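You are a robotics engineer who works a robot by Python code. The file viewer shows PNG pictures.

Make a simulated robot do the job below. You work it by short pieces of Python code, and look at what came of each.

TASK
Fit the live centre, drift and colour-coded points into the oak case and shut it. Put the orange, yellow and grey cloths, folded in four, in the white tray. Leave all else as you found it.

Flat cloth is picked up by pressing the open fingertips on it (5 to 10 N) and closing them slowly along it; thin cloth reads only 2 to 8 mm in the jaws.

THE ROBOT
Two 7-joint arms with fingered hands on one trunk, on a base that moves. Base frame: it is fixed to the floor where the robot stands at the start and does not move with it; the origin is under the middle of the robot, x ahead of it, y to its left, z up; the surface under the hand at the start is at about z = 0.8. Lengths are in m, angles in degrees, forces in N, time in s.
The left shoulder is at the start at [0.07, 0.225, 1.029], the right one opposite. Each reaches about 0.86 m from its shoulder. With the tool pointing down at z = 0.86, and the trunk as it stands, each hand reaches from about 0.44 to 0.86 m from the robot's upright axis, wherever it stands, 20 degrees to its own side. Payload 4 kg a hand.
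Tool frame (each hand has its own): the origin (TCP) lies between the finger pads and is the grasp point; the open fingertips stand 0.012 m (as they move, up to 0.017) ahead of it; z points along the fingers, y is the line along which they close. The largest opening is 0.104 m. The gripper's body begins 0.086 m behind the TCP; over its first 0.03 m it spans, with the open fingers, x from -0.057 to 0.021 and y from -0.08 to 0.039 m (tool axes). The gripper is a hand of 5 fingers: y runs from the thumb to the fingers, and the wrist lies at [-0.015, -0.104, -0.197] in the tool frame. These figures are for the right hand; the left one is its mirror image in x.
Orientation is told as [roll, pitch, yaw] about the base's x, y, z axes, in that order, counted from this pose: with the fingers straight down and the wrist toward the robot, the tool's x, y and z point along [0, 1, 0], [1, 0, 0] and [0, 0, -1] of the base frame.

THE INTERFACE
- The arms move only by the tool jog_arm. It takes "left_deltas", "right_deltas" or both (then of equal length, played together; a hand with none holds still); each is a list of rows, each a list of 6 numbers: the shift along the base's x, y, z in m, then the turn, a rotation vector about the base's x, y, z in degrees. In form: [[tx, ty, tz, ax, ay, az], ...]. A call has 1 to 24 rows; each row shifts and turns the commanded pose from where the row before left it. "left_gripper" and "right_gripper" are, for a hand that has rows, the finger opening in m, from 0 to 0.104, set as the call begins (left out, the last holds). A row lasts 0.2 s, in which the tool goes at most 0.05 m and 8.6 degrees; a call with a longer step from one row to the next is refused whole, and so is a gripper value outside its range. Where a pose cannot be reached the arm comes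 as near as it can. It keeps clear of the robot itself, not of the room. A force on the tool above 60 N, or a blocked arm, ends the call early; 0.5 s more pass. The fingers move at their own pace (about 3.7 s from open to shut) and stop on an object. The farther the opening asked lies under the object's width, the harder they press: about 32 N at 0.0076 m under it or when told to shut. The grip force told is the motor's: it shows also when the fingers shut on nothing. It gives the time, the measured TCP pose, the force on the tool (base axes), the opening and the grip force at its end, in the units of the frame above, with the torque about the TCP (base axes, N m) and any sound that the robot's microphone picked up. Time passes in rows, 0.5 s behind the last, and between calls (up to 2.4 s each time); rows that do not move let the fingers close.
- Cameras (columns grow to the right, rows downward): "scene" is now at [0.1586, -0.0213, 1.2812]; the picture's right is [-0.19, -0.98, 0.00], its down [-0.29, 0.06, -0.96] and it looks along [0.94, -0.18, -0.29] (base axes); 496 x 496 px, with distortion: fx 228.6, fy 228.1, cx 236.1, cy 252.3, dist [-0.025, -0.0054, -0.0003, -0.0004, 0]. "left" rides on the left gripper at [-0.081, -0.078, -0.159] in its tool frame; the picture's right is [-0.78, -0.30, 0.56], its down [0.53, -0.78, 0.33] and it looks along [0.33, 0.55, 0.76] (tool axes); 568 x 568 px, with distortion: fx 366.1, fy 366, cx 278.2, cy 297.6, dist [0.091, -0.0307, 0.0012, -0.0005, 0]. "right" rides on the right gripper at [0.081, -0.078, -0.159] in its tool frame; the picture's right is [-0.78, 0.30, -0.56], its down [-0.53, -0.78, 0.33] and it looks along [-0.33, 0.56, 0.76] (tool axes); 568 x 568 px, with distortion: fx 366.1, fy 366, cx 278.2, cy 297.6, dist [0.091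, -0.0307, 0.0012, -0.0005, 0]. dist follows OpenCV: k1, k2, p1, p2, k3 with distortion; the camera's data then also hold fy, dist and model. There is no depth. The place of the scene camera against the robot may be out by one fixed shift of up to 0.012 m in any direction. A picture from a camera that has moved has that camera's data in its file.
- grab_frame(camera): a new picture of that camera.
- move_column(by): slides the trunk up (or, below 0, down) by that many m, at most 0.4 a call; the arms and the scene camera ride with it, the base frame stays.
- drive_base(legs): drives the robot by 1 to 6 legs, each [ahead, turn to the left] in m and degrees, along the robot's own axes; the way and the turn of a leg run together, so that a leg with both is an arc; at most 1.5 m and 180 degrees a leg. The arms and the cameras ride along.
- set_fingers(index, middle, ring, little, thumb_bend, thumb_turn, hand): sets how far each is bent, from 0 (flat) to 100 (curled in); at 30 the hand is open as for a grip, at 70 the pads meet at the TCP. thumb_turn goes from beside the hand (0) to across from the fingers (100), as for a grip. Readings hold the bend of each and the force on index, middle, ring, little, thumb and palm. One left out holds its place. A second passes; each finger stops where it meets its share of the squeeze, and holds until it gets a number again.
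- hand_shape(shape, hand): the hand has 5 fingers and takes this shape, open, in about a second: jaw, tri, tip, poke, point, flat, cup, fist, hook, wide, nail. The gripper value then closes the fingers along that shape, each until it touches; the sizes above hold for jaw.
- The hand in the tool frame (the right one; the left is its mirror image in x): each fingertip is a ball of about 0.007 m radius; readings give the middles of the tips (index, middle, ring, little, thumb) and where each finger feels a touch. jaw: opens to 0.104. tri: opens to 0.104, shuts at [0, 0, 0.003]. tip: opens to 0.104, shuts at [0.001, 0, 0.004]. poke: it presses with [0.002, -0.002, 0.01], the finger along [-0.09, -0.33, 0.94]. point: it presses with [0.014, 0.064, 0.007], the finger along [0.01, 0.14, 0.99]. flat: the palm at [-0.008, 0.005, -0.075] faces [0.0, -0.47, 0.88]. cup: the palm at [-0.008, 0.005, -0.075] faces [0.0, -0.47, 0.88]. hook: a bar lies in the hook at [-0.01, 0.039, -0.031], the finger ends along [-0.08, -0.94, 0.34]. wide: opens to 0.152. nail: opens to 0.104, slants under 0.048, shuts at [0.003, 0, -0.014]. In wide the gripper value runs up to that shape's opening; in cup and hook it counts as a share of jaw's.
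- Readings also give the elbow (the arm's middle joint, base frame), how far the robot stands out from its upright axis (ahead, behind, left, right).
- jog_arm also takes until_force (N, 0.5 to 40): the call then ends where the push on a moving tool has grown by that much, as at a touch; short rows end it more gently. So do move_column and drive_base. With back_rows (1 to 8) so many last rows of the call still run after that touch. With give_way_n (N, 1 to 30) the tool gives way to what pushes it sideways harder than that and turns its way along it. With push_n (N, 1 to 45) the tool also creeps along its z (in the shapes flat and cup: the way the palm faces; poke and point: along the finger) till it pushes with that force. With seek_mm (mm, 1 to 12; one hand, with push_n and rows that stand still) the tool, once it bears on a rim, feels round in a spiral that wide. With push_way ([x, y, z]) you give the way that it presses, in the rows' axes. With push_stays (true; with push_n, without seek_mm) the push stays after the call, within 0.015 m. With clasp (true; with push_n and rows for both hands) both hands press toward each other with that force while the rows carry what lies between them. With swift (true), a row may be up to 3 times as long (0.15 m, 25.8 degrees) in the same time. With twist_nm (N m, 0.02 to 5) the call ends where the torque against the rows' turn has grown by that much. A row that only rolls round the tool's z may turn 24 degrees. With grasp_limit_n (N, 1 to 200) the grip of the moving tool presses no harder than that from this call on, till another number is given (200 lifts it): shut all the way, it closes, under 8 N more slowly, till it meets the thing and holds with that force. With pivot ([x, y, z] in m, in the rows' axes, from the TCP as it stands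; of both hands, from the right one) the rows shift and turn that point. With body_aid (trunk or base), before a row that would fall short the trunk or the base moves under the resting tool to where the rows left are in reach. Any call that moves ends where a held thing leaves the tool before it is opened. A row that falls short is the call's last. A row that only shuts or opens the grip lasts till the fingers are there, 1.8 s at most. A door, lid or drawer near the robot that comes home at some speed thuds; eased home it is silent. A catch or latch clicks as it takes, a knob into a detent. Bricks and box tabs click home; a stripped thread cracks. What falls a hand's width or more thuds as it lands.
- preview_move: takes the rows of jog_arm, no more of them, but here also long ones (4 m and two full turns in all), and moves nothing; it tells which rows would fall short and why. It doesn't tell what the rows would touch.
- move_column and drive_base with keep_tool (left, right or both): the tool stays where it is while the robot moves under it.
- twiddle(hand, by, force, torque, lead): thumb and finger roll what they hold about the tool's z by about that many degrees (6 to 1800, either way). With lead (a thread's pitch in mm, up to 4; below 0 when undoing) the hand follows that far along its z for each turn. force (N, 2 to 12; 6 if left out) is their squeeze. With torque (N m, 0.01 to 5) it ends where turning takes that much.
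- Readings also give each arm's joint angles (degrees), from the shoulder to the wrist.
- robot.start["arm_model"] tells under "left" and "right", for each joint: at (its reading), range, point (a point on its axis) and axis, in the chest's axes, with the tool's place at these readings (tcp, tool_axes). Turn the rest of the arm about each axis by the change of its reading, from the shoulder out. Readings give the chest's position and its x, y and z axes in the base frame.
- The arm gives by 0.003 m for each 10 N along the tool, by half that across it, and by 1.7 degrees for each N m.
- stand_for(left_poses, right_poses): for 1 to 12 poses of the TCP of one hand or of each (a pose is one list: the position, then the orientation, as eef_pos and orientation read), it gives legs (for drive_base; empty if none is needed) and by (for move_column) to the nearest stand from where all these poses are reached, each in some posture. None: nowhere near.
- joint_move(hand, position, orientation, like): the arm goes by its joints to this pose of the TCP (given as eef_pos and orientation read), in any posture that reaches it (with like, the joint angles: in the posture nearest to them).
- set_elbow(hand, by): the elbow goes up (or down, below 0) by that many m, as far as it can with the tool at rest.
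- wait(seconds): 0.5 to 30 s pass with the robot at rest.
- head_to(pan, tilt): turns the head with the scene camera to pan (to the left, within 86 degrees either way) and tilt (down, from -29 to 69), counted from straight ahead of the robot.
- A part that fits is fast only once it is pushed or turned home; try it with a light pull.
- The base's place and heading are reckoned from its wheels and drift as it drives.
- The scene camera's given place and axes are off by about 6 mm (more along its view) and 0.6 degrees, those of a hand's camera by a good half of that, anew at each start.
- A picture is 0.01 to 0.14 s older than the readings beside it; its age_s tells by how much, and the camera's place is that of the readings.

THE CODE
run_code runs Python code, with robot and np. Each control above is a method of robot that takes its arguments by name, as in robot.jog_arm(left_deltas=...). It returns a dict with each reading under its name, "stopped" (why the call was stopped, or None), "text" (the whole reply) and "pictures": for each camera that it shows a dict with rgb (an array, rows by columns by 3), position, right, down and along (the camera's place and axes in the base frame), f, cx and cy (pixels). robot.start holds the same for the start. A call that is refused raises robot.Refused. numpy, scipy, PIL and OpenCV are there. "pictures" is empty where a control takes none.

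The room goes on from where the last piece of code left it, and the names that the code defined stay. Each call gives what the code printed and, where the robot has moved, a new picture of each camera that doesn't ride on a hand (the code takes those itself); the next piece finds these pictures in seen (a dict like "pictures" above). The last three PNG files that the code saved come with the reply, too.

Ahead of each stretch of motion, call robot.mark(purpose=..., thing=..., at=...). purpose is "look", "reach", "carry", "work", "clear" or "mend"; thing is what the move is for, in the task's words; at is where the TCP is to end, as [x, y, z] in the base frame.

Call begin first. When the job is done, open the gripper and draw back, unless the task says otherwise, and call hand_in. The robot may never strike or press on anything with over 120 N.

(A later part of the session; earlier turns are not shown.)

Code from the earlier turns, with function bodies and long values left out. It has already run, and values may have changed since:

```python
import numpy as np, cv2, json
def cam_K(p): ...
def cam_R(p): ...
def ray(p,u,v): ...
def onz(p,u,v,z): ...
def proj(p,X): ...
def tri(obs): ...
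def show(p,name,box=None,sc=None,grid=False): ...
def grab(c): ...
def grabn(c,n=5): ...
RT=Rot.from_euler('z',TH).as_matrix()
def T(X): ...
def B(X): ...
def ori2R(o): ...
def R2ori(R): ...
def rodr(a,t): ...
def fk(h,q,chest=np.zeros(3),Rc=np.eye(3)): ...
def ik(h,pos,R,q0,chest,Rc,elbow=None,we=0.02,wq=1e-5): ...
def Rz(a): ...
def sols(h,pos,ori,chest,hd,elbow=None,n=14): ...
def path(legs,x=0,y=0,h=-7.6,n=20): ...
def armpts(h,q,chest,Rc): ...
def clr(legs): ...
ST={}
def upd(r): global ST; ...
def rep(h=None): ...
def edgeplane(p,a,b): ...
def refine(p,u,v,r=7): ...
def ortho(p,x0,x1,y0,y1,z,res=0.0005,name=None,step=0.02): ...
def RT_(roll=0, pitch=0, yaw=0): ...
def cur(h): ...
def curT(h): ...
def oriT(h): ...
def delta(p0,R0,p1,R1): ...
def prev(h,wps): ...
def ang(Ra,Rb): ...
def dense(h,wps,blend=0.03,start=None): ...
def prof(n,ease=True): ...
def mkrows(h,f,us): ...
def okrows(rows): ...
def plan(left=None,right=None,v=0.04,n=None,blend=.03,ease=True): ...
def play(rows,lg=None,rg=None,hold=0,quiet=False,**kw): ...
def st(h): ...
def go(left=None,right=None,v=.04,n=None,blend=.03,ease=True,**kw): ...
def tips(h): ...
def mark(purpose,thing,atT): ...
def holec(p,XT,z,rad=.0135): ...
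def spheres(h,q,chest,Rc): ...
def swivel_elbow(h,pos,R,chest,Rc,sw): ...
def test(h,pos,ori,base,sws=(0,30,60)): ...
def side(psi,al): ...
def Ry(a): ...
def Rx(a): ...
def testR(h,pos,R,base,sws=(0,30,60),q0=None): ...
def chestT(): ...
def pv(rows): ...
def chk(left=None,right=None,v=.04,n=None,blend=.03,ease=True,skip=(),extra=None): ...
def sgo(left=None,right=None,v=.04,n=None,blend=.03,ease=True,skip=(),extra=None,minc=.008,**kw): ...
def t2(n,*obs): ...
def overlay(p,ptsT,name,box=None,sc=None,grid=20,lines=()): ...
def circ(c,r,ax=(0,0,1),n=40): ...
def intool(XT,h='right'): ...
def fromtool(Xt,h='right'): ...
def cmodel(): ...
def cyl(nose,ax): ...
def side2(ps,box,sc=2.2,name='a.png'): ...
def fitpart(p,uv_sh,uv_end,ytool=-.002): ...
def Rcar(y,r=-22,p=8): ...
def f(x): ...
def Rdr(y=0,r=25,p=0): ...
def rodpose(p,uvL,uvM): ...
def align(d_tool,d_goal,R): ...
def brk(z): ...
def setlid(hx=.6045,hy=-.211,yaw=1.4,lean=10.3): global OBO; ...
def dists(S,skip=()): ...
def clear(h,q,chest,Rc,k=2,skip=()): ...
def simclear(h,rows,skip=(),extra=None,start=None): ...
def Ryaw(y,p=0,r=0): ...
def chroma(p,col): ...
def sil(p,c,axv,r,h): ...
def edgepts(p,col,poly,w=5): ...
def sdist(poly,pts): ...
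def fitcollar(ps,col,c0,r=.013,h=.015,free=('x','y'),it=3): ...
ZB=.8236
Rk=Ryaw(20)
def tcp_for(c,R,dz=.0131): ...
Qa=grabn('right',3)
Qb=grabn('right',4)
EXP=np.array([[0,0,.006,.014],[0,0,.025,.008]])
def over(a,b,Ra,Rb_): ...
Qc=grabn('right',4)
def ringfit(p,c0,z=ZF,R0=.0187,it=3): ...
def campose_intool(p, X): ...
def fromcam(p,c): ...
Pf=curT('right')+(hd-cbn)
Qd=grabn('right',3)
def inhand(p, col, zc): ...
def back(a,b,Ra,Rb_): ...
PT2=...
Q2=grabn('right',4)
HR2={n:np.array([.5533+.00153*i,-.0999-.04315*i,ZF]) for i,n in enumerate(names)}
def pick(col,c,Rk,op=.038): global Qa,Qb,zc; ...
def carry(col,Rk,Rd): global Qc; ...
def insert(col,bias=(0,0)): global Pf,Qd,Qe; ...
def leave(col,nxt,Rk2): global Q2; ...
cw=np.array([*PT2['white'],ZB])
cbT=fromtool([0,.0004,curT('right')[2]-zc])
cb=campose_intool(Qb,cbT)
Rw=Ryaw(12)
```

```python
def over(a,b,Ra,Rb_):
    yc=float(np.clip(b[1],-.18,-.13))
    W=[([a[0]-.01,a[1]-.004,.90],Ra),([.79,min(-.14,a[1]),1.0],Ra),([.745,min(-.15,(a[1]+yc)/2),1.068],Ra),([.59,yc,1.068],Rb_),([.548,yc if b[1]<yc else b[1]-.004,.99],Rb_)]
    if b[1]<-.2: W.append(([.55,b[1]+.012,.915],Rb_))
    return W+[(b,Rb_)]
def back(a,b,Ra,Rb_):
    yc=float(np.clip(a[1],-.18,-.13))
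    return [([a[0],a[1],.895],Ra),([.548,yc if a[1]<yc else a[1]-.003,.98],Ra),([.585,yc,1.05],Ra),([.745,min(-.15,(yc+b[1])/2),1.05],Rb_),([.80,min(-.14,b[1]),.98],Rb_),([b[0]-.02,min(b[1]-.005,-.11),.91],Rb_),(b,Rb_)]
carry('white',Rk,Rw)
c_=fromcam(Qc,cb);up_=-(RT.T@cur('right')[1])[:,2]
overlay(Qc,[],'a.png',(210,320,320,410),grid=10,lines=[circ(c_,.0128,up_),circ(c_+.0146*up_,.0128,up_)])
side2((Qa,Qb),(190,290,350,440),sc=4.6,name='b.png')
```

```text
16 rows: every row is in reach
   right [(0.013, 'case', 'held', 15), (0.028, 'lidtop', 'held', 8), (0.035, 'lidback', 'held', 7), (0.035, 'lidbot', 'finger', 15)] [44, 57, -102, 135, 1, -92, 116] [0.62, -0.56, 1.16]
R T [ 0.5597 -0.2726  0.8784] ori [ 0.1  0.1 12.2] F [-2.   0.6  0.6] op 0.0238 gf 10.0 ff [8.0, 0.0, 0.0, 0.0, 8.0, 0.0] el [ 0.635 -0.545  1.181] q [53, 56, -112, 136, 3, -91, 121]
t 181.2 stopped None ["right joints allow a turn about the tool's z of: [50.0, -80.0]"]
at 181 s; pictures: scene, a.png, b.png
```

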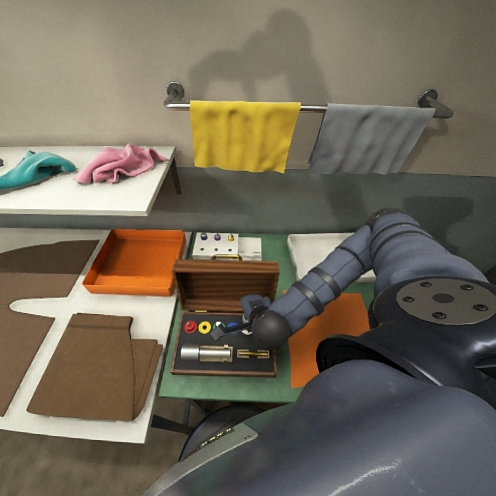

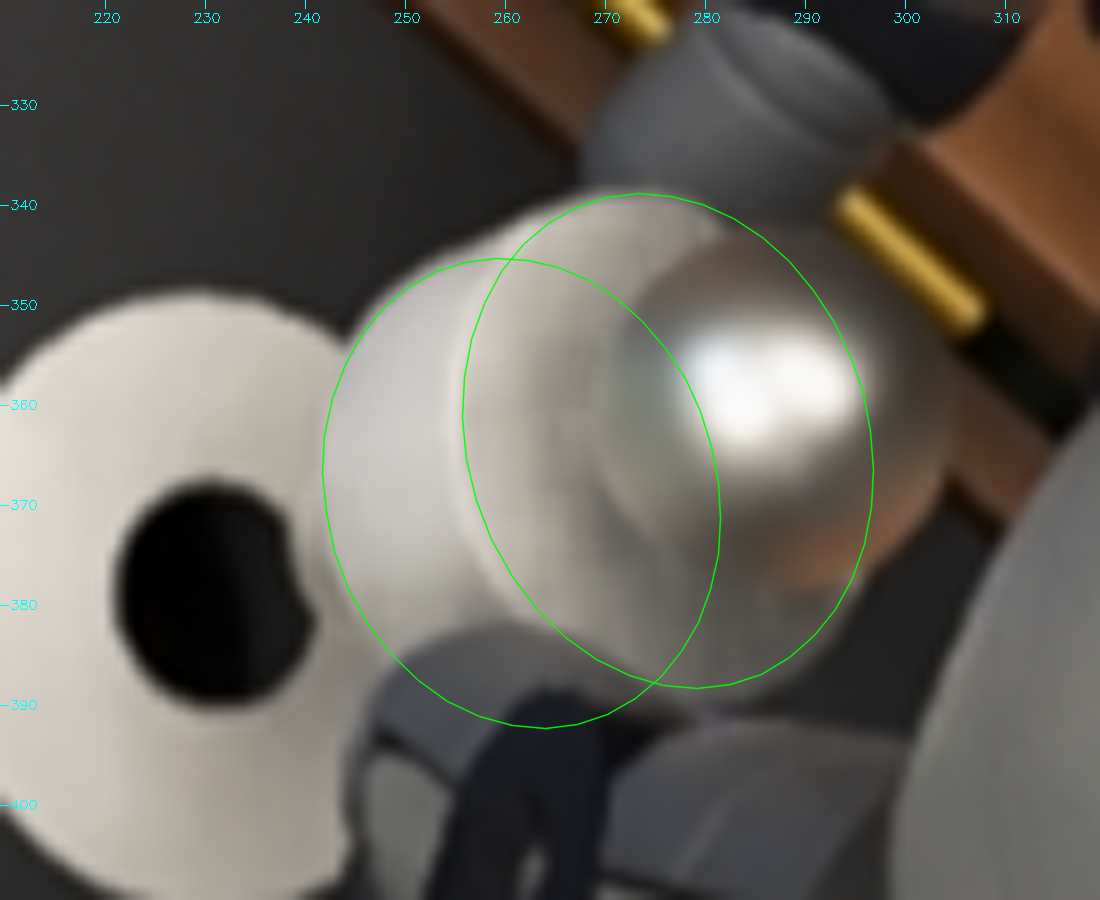

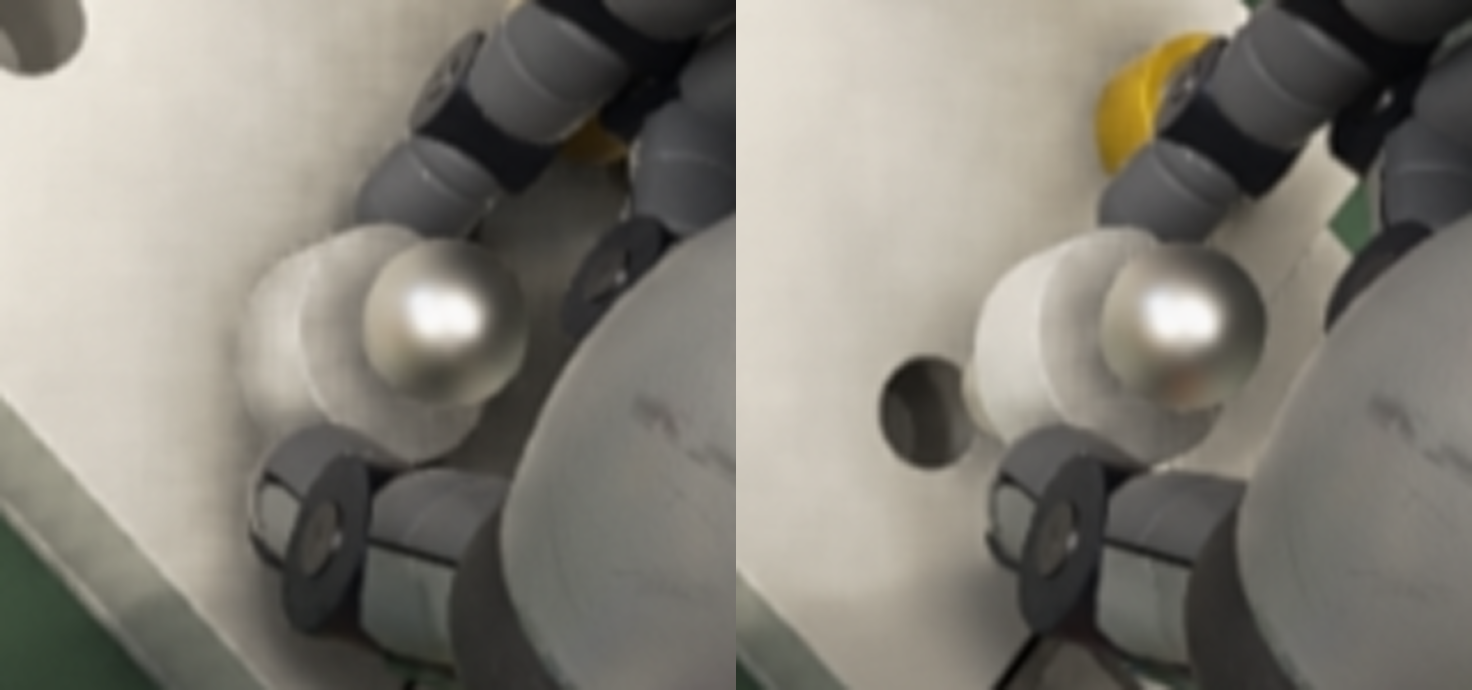

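```python
import inspect
rep()
print(PT2,HR2)
```

```text
left pos [0.4791, 0.2547, 1.6158] ori [0.0, 0.4, 43.8] F [0.1, 0.4, 0.4] open 0.1037 gf 0.1 q [147.9, 7.2, -116.8, 22.8, 119.7, -100.7, 13.6] el [0.213, 0.095, 1.582]
right pos [0.5905, -0.1972, 0.8784] ori [0.1, 0.1, 19.7] F [-2.1, 0.3, 0.6] open 0.0238 gf 10.0 q [53.2, 55.8, -111.8, 135.6, 3.2, -91.4, 121.2] el [0.701, -0.457, 1.181]
t 181.2 stopped None base [0.1985, -0.2607, 43.2] chest [0.201, -0.2591, 1.3072] out [0.63, 0.27, 0.32, 0.56]
{'red': (0.872, -0.1406), 'green': (0.8708, -0.0848), 'blue': (0.931, -0.084), 'purple': (0.932, -0.1395), 'yellow': (0.9328, -0.1955), 'white': (0.873, -0.1965)} {'red': array([ 0.5533, -0.0999,  0.8295]), 'yellow': array([ 0.5548, -0.1431,  0.8295]), 'green': array([ 0.5564, -0.1862,  0.8295]), 'blue': array([ 0.5579, -0.2293,  0.8295]), 'white': array([ 0.5594, -0.2725,  0.8295]), 'purple': array([ 0.561 , -0.3156,  0.8295])}
at 181 s; pictures: none, as the robot has not moved
```

```python
left=insert('white')
```

```text
ring [ 0.5596 -0.272   0.8295] 0.0187 60
second look [ 0.5597 -0.2722  0.8295] 50 err [ 0.0003 -0.0002 -0.0213]
R T [ 0.5592 -0.2714  0.8427] ori [ 0.2  0.  12.2] F [-0.6  0.8  2.1] op 0.0238 gf 10.4 ff [8.7, 0.0, 0.0, 0.0, 8.4, 0.0] el [ 0.632 -0.535  1.167] q [50, 53, -114, 129, 0, -88, 124]
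t 183.9 stopped None ["right joints allow a turn about the tool's z of: [60.0, -90.0]"]
left to go -0.0001 side [-0.0001  0.0006]
at 184 s; pictures: scene, a.png
```

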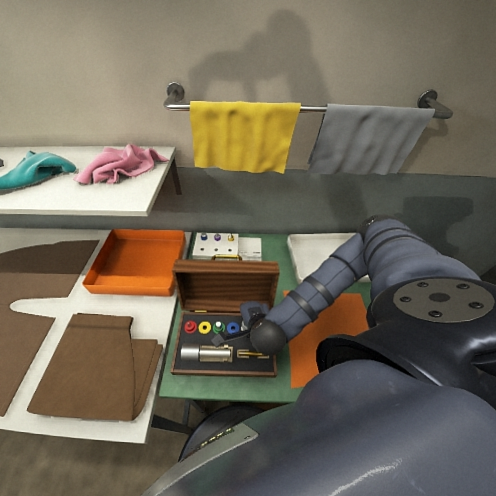

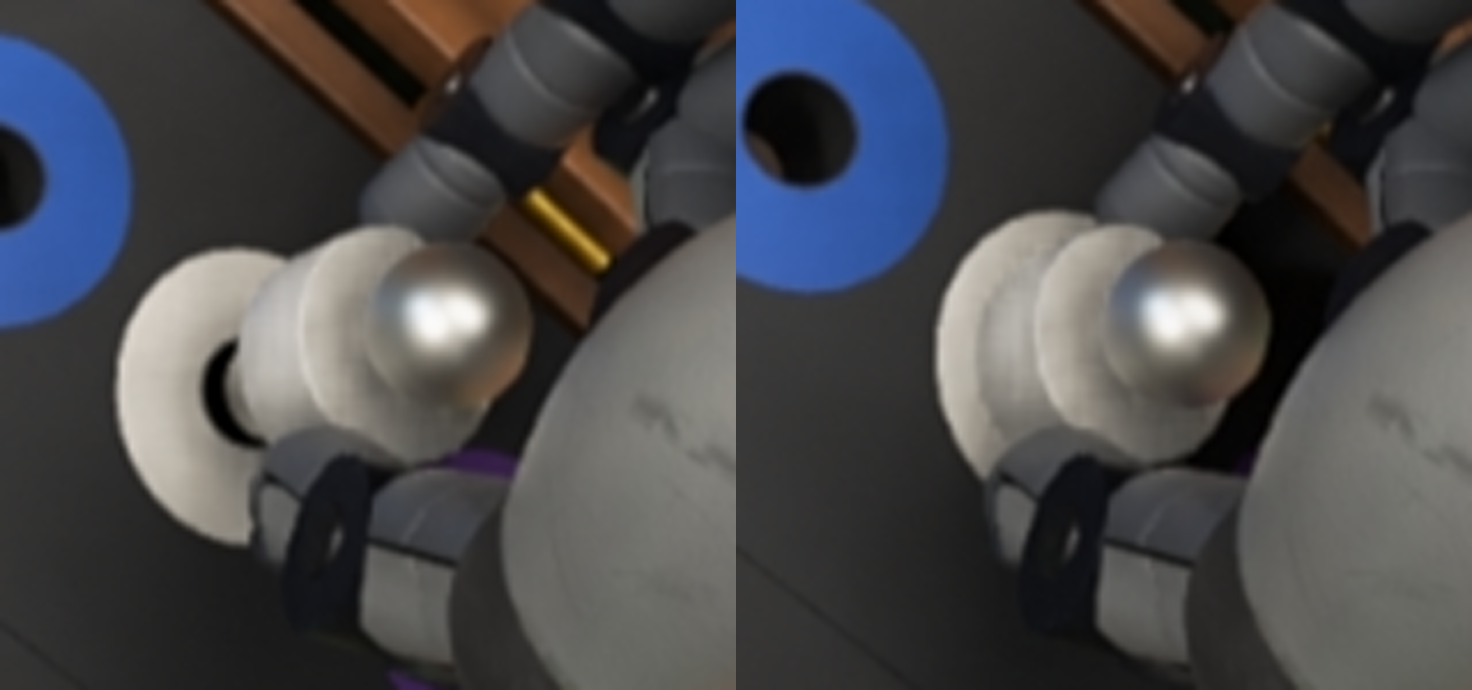

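```python
leave('white','yellow',Rk)
x=fitcollar([Q2],'yellow',[*PT2['yellow'],ZB],r=.0128,h=.0146);print(x)
c=[x[0]['x'],x[0]['y'],ZB]
show(Q2,'a.png',None,2) if False else None
overlay(Q2,np.vstack([circ(c,.0128),circ(np.array(c)+[0,0,.0146],.0128)]),'a.png',(120,200,420,480))
```

```text
16 rows: every row is in reach
   right [(0.018, 'lidbot', 'finger', 0), (0.024, 'lidtop', 'finger', 5), (0.024, 'wall', 'hand', 15), (0.036, 'cloths', 'fore', 14)] [66, 45, -90, 64, 49, -40, 57] [0.67, -0.47, 1.21]
R T [ 0.933  -0.1954  0.8859] ori [-0.2  0.2 19.7] F [-0.9  1.3 -0.3] op 0.0392 gf 0.0 ff [0.0, 0.0, 0.0, 0.0, 0.0, 0.0] el [ 0.665 -0.47   1.207] q [66, 45, -90, 64, 49, -41, 57]
t 189.5 stopped None ["right joints allow a turn about the tool's z of: [80.0, -20.0]"]
({'x': np.float64(0.9331604315141245), 'y': np.float64(-0.19453379046610764), 'z': 0.8236, 'r': 0.0128, 'h': 0.0146}, np.float64(0.3082677062429491), [70])
at 190 s; pictures: scene, a.png
```

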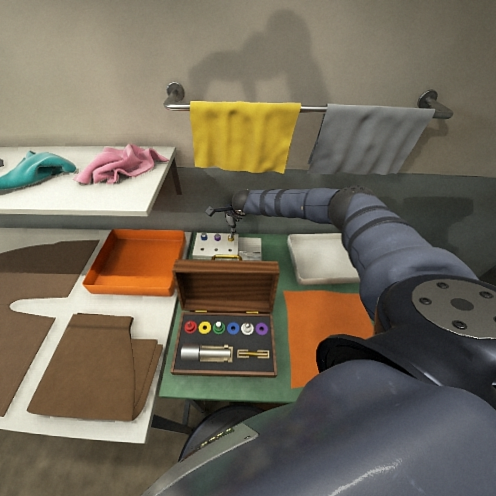

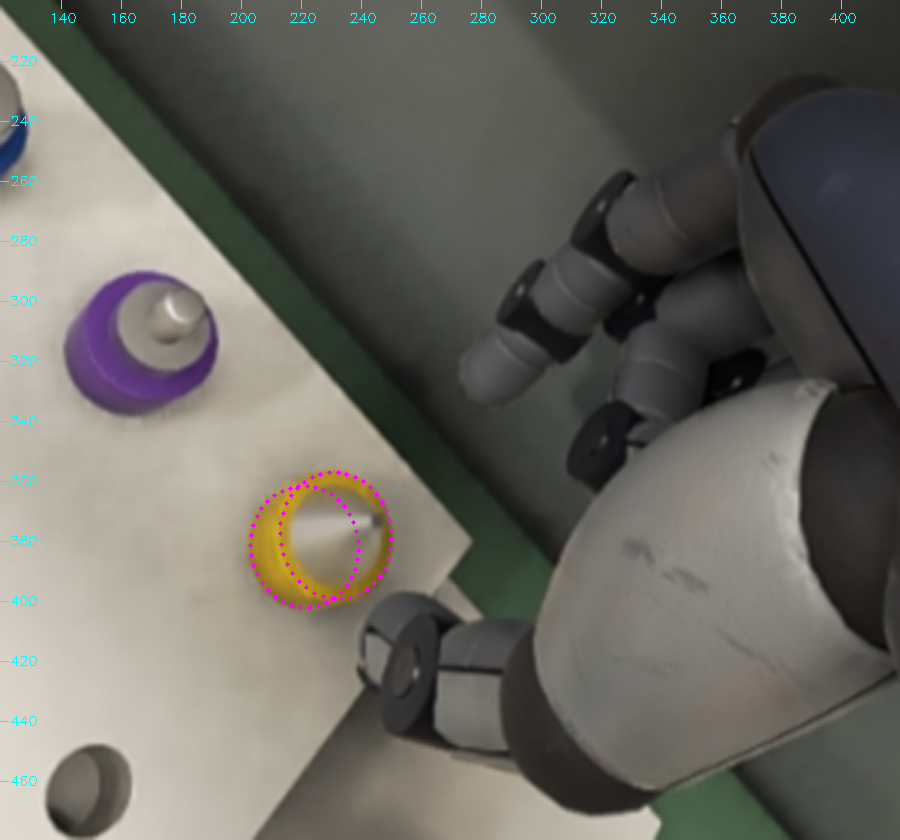

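```python
pick('yellow',c,Rk)
cbT,e,k=inhand(Qb,'yellow',zc); cb=campose_intool(Qb,cbT);print(cbT,e,k,cb,curT('right'))
overlay(Qb,np.vstack([circ(cbT,.0128),circ(np.array(cbT)+[0,0,.0146],.0128)]),'a.png',(190,290,350,440))
```

```text
3 rows: every row is in reach
   right [(0.023, 'wall', 'hand', 0), (0.051, 'cloths', 'fore', 0), (0.079, 'lidR', 'fore', 2), (0.079, 'lidback', 'fore', 2)] [62, 40, -91, 55, 48, -34, 56] [0.66, -0.45, 1.18]
R T [ 0.9339 -0.1941  0.836 ] ori [ 0.3 -0.1 20.2] F [-0.2 -1.3  1.8] op 0.0252 gf 4.1 ff [3.3, 0.0, 0.0, 0.1, 4.0, 0.1] el [ 0.658 -0.449  1.18 ] q [61, 40, -90, 55, 48, -34, 56]
t 191.8 stopped None ["right joints allow a turn about the tool's z of: [60.0, -10.0]"]
[[ 0.0002  0.0174  0.0031]
 [ 0.0006 -0.0197  0.0029]] [[0.0004, 0.0127, 0.0042], None, None, None, [-0.0004, -0.0164, 0.004]]
R T [ 0.935  -0.1945  0.8722] ori [-0.2  0.  19.8] F [-1.9  0.3 -1.7] op 0.0223 gf 10.4 ff [8.3, 0.0, 0.0, 0.0, 8.2, 0.1] el [ 0.663 -0.464  1.197] q [64, 44, -88, 61, 48, -40, 56]
t 193.1 stopped None ["right joints allow a turn about the tool's z of: [70.0, -20.0]"]
[ 0.9354 -0.1947  0.8598] 0.5 [53] [-0.0081  0.0389  0.2014] [ 0.935  -0.1945  0.8722]
at 193 s; pictures: scene, a.png
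```

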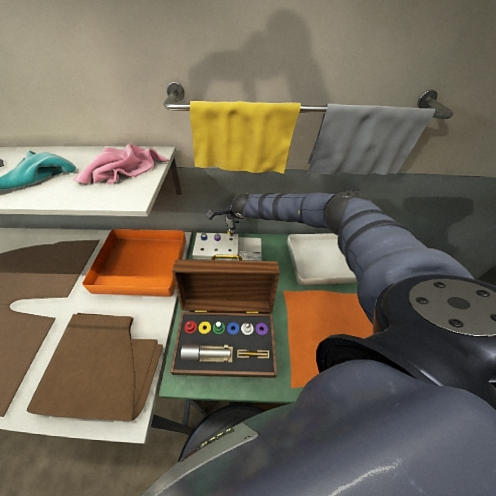

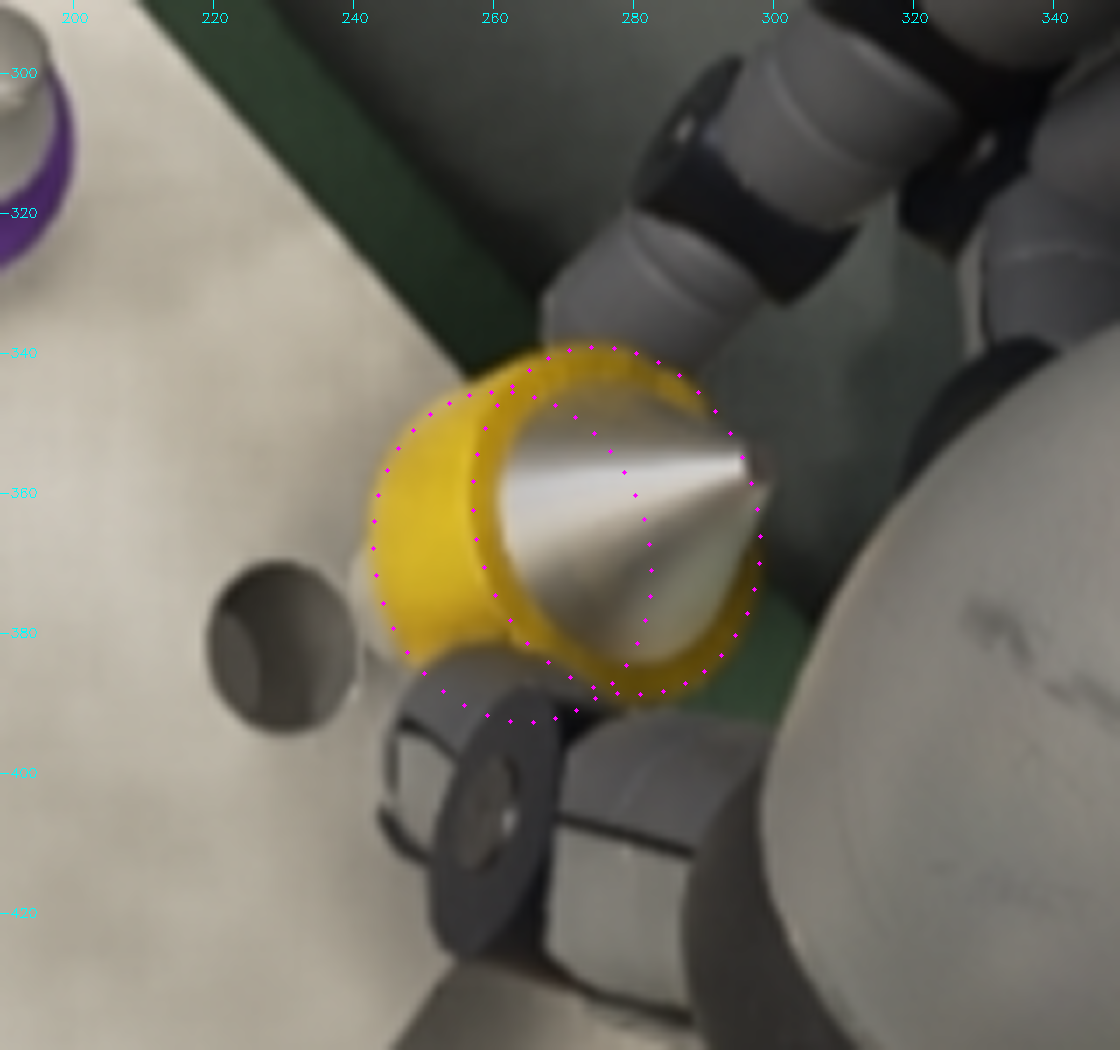

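```python
carry('yellow',Rk,Rk)
cc=fromcam(Qc,cb);print(cc,ringfit(Qc,HR2['yellow']))
overlay(Qc,np.vstack([circ(cc,.0128),circ(np.array(cc)+[0,0,.0146],.0128)]),'a.png',(170,290,350,440))
```

```text
16 rows: every row is in reach
   right [(0.013, 'case', 'held', 15), (0.029, 'lidtop', 'held', 9), (0.031, 'wall', 'hand', 0), (0.035, 'lidback', 'held', 8)] [57, 36, -104, 122, 14, -93, 113] [0.64, -0.43, 1.15]
R T [ 0.5541 -0.1428  0.8782] ori [ 0.   0.1 19.8] F [-0.4 -1.9  0.2] op 0.0227 gf 10.4 ff [8.5, 0.0, 0.0, 0.0, 8.4, 0.0] el [ 0.648 -0.427  1.155] q [58, 35, -106, 122, 15, -93, 114]
t 196.8 stopped None ["right joints allow a turn about the tool's z of: [60.0, -90.0]"]
[ 0.5542 -0.1431  0.8659] (array([ 0.5549, -0.143 ,  0.8295]), np.float64(0.0187), 60)
at 197 s; pictures: scene, a.png
```

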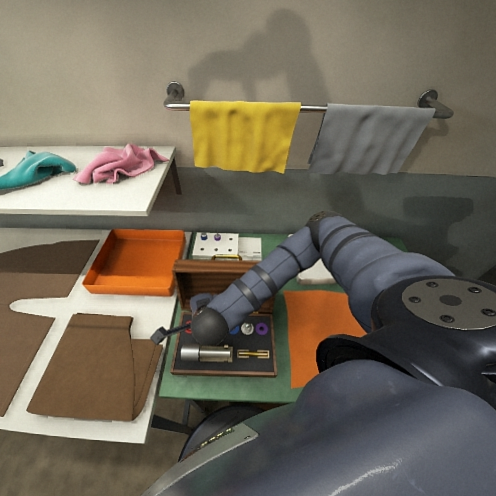

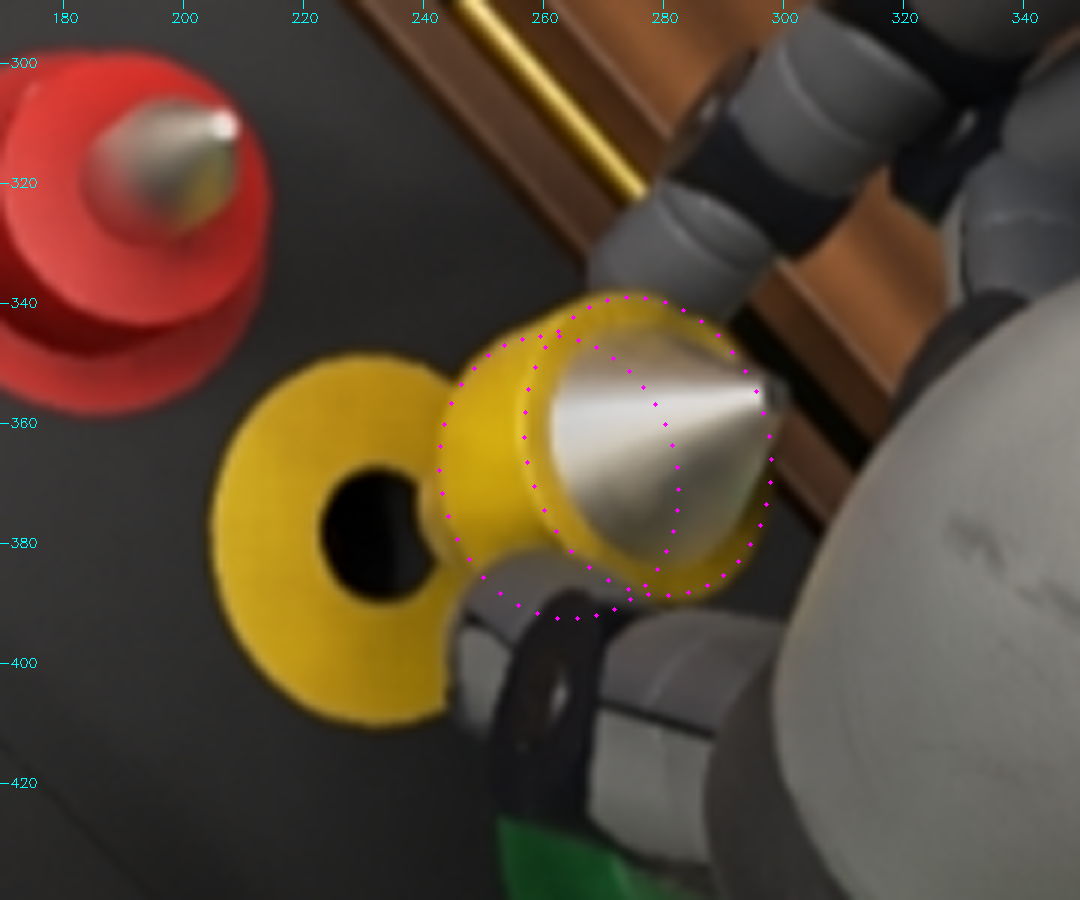

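```python
left=insert('yellow')
```

```text
ring [ 0.5549 -0.143   0.8295] 0.0187 60
second look [ 0.555  -0.1429  0.8295] 52 err [ 0.0002 -0.0003 -0.0216]
R T [ 0.5554 -0.1425  0.8422] ori [ 0.   0.  19.8] F [-0.6 -0.5 -0.7] op 0.0234 gf 9.9 ff [9.0, 0.0, 0.1, 0.1, 8.6, 0.0] el [ 0.639 -0.428  1.139] q [55, 34, -107, 117, 11, -89, 115]
t 200.0 stopped stopped in row 7 (right hand): the force on the tool changed by as much as was asked; the commanded pose now lies on the row's line, as far along as the tool got ["right joints allow a turn about the tool's z of: [70.0, -100.0]", "stopped in row 7 (right hand): the force on the tool changed by as much as was asked; the commanded pose now lies on the row's line, as far along as the tool got"]
left to go 0.0004 side [0.0008 0.0002]
at 200 s; pictures: scene, a.png
```

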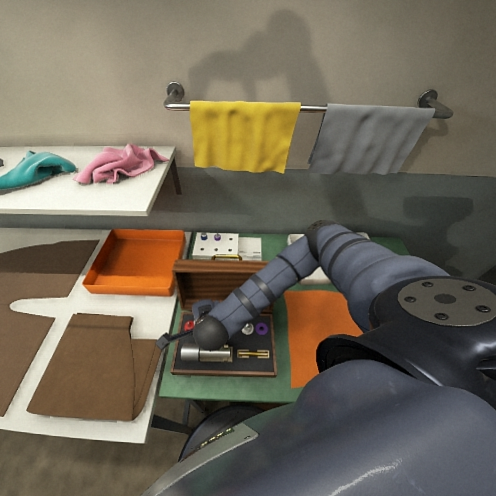

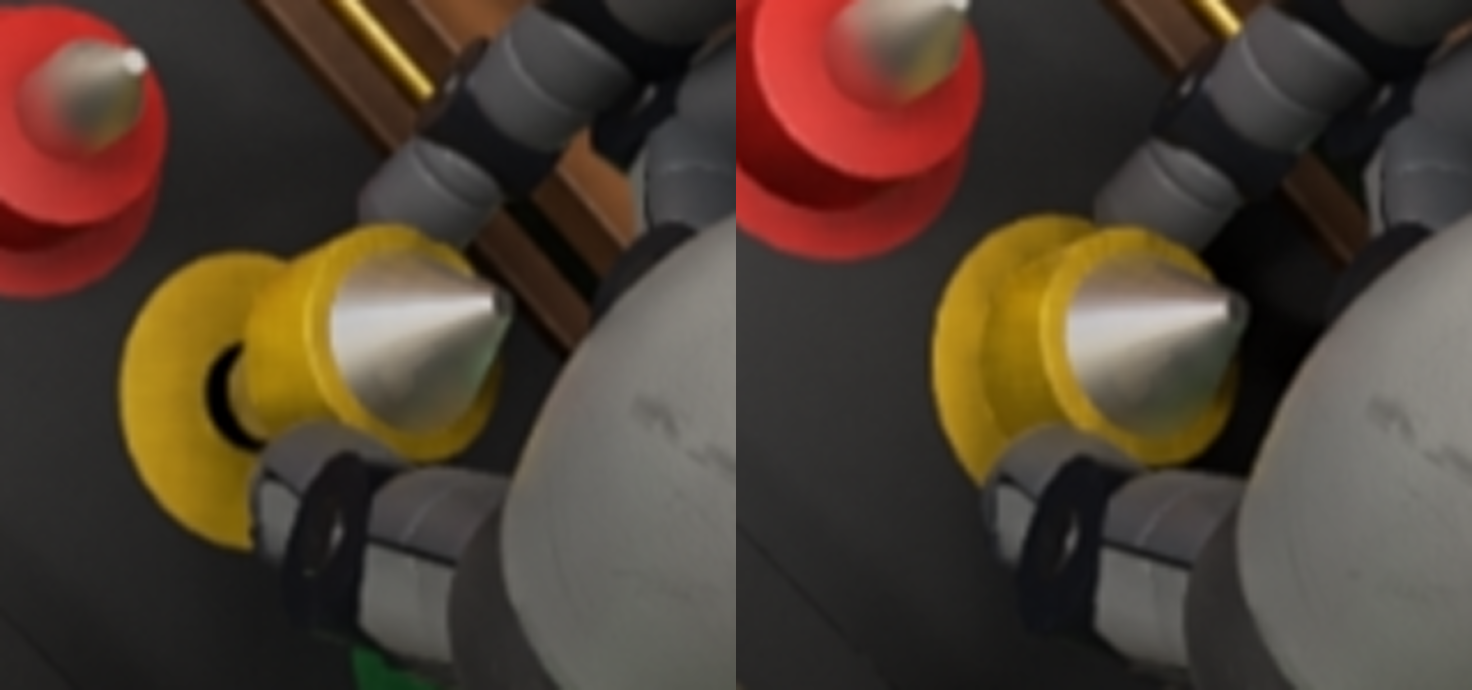

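```python
leave('yellow','purple',Rk)
x=fitcollar([Q2],'purple',[*PT2['purple'],ZB],r=.0128,h=.0146);print(x)
c=[x[0]['x'],x[0]['y'],ZB]
overlay(Q2,np.vstack([circ(c,.0128),circ(np.array(c)+[0,0,.0146],.0128)]),'a.png',(120,200,420,480))
for yw in (0,5,10):
    Rd=Ryaw(yw)
    print(yw)
    chk(right=over(np.array([c[0],c[1],.872]),HR2['purple']+[0,0,.049],Rk,Rd)+[(HR2['purple']+[0,0,.013],Rd)],v=.045,blend=.04,extra=EXP)
```

```text
15 rows: every row is in reach
   right [(0.019, 'lidbot', 'finger', 0), (0.023, 'lidtop', 'finger', 4), (0.025, 'wall', 'hand', 14), (0.03, 'shelf', 'cam', 10)] [66, 36, -89, 56, 49, -43, 56] [0.67, -0.42, 1.2]
R T [ 0.9323 -0.1396  0.8856] ori [ 0.  -0.1 20.3] F [-0.8 -0.2  0.8] op 0.0392 gf 0.0 ff [0.1, 0.0, 0.0, 0.0, 0.0, 0.0] el [ 0.666 -0.421  1.197] q [66, 37, -88, 56, 49, -43, 56]
t 205.3 stopped None ["right joints allow a turn about the tool's z of: [60.0, -20.0]"]
({'x': np.float64(0.9319101809476681), 'y': np.float64(-0.13964186309884388), 'z': 0.8236, 'r': 0.0128, 'h': 0.0146}, np.float64(0.2240116464819565), [58])
0
18 rows: every row is in reach
   right [(-0.01, 'case', 'held', 17), (0.008, 'table', 'held', 17), (0.012, 'lidbot', 'finger', 17), (0.02, 'lidR', 'finger', 17)] [57, 54, -124, 131, 4, -93, 139] [0.64, -0.53, 1.19]
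5
18 rows: every row is in reach
   right [(-0.01, 'case', 'held', 17), (0.008, 'table', 'held', 17), (0.012, 'lidbot', 'finger', 17), (0.02, 'lidR', 'hand', 17)] [51, 58, -118, 132, -1, -90, 131] [0.63, -0.56, 1.18]
10
18 rows: right hand would fall short: row 15 (row 15: joint 4 at its end (1 is at the shoulder); short by 0.044 m and 0.0 degrees; another posture of the arm reaches the last pose; with body_aid the robot looks for a place from which the rows are in reach)
   right [(-0.01, 'case', 'held', 17), (0.008, 'table', 'held', 17), (0.012, 'lidbot', 'finger', 17), (0.019, 'lidR', 'hand', 17)] [49, 60, -116, 132, -4, -86, 126] [0.62, -0.57, 1.18]
at 205 s; pictures: scene, a.png
```

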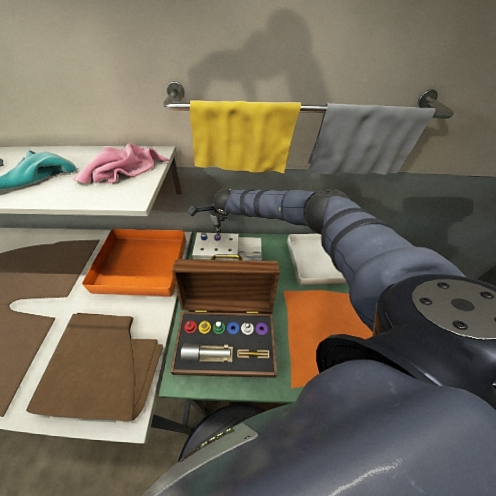

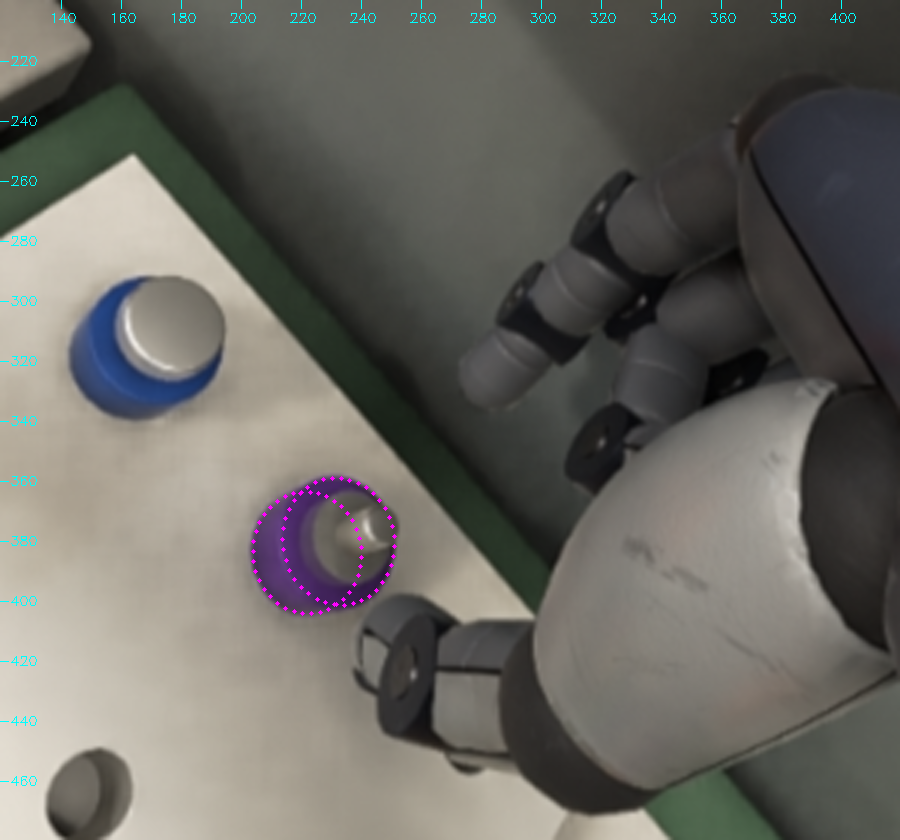

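```python
pick('purple',c,Rk)
cbT,e,k=inhand(Qb,'purple',zc); cb=campose_intool(Qb,cbT);print(cbT,e,k,cb,curT('right'))
overlay(Qb,np.vstack([circ(cbT,.0128),circ(np.array(cbT)+[0,0,.0146],.0128)]),'b.png',(190,290,350,440))
assert 0.020<ST['right_gripper_opening']<0.028 if 'right_gripper_opening' in ST else True
print([k for k in ST if 'open' in k or 'grip' in k])
```

```text
3 rows: every row is in reach
   right [(0.024, 'wall', 'hand', 1), (0.053, 'cloths', 'fore', 0), (0.057, 'bracket', 'cam', 0), (0.071, 'handle', 'fore', 2)] [62, 31, -89, 46, 49, -36, 54] [0.65, -0.4, 1.17]
R T [ 0.933  -0.1394  0.8366] ori [-0.1 -0.1 19.7] F [-1.6 -0.5  0.1] op 0.0241 gf 9.9 ff [8.5, 0.0, 0.0, 0.0, 8.3, 0.0] el [ 0.654 -0.398  1.17 ] q [62, 31, -88, 46, 48, -37, 55]
t 207.4 stopped None ["right joints allow a turn about the tool's z of: [50.0, -10.0]"]
[[ 0.0003  0.0168  0.0032]
 [ 0.0009 -0.0191  0.0025]] [[-0.0013, 0.0123, 0.0039], None, None, None, [-0.0009, -0.0135, 0.0029]]
R T [ 0.9337 -0.1393  0.8724] ori [ 0.   0.  20.3] F [-0.6  1.6 -0.8] op 0.023 gf 9.9 ff [8.5, 0.1, 0.1, 0.0, 8.4, 0.1] el [ 0.664 -0.414  1.191] q [66, 35, -89, 53, 49, -41, 55]
t 208.8 stopped None ["right joints allow a turn about the tool's z of: [50.0, -20.0]"]
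[ 0.9342 -0.1399  0.8594] 0.19 [44] [-0.0081  0.0392  0.2021] [ 0.9337 -0.1393  0.8724]
['left_opening', 'right_opening']
at 209 s; pictures: scene, b.png
```

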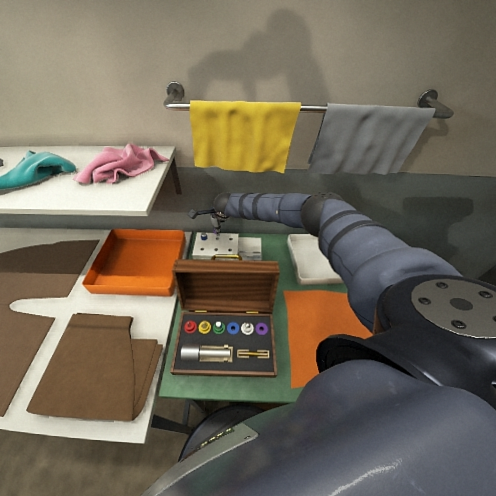

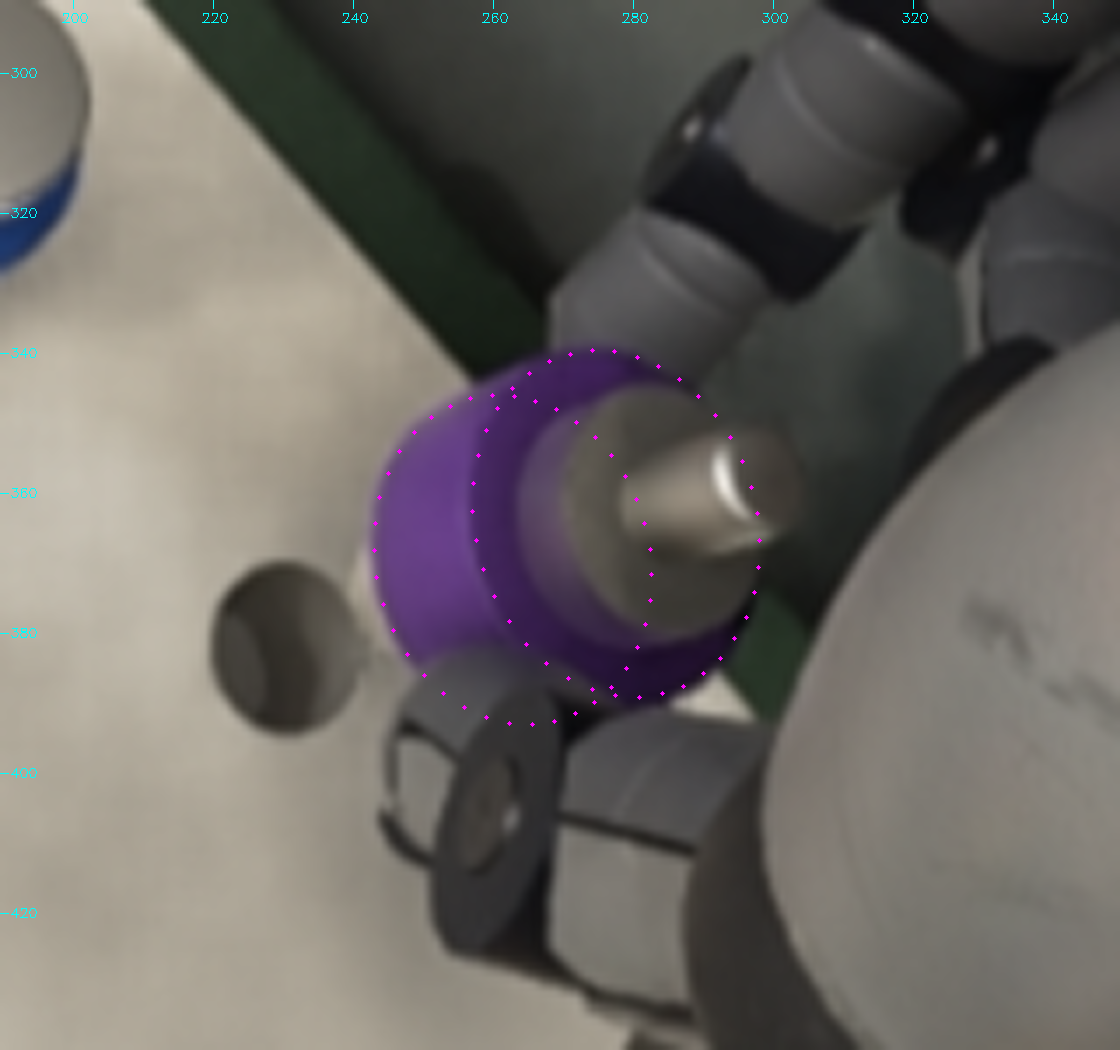

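```python
Rd=Ryaw(1)
carry('purple',Rk,Rd)
cc=fromcam(Qc,cb);print(cc,ringfit(Qc,HR2['purple']))
overlay(Qc,np.vstack([circ(cc,.0128),circ(np.array(cc)+[0,0,.0146],.0128)]),'a.png',(170,290,350,440))
```

```text
18 rows: every row is in reach
   right [(0.013, 'case', 'held', 17), (0.025, 'lidR', 'finger', 17), (0.027, 'lidtop', 'held', 9), (0.03, 'shelf', 'cam', 4)] [60, 58, -122, 138, 6, -95, 135] [0.64, -0.55, 1.2]
R T [ 0.5606 -0.3159  0.8781] ori [0.1 0.1 0.9] F [-2.   1.2 -0.2] op 0.0234 gf 10.0 ff [8.5, 0.0, 0.0, 0.0, 8.5, 0.0] el [ 0.642 -0.547  1.203] q [60, 58, -123, 138, 5, -95, 136]
t 212.9 stopped None ["right joints allow a turn about the tool's z of: [50.0, -80.0]"]
[ 0.5608 -0.3169  0.8651] (array([ 0.5612, -0.3152,  0.8295]), np.float64(0.0186), 63)
at 213 s; pictures: scene, a.png
```

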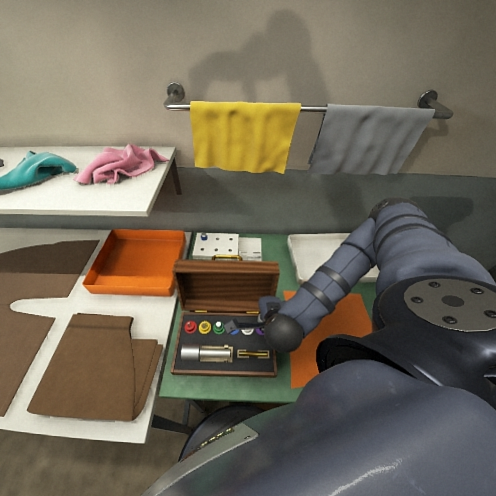

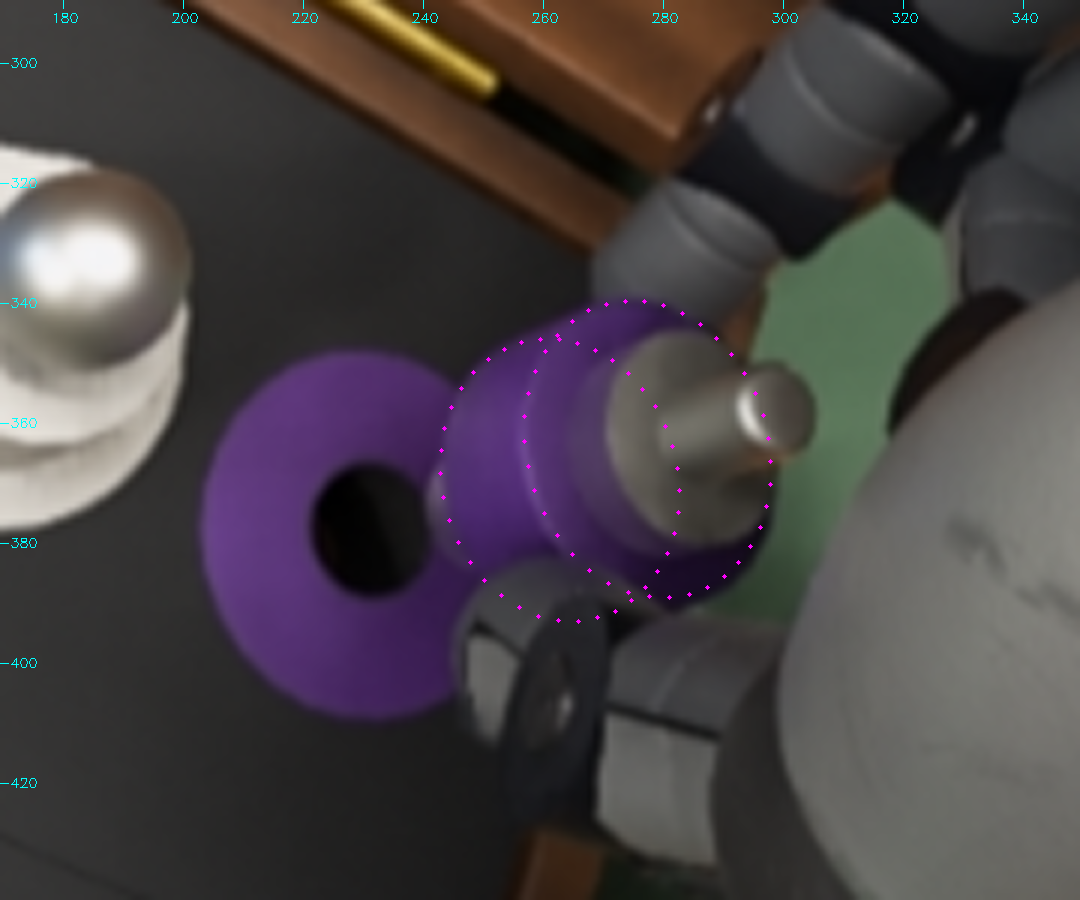

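```python
left=insert('purple')
```

```text
ring [ 0.5612 -0.3152  0.8295] 0.0186 63
second look [ 0.5612 -0.3153  0.8295] 51 err [ 0.0002 -0.0002 -0.0215]
R T [ 0.561  -0.3138  0.842 ] ori [0.2 0.1 0.8] F [-1.6 -0.6  2.8] op 0.0238 gf 9.9 ff [9.5, 0.0, 0.0, 0.0, 8.9, 0.1] el [ 0.638 -0.537  1.184] q [56, 54, -123, 131, 3, -92, 138]
t 215.5 stopped None ["right joints allow a turn about the tool's z of: [60.0, -90.0]"]
left to go -0.0005 side [0.0001 0.0005]
at 215 s; pictures: scene, a.png
```

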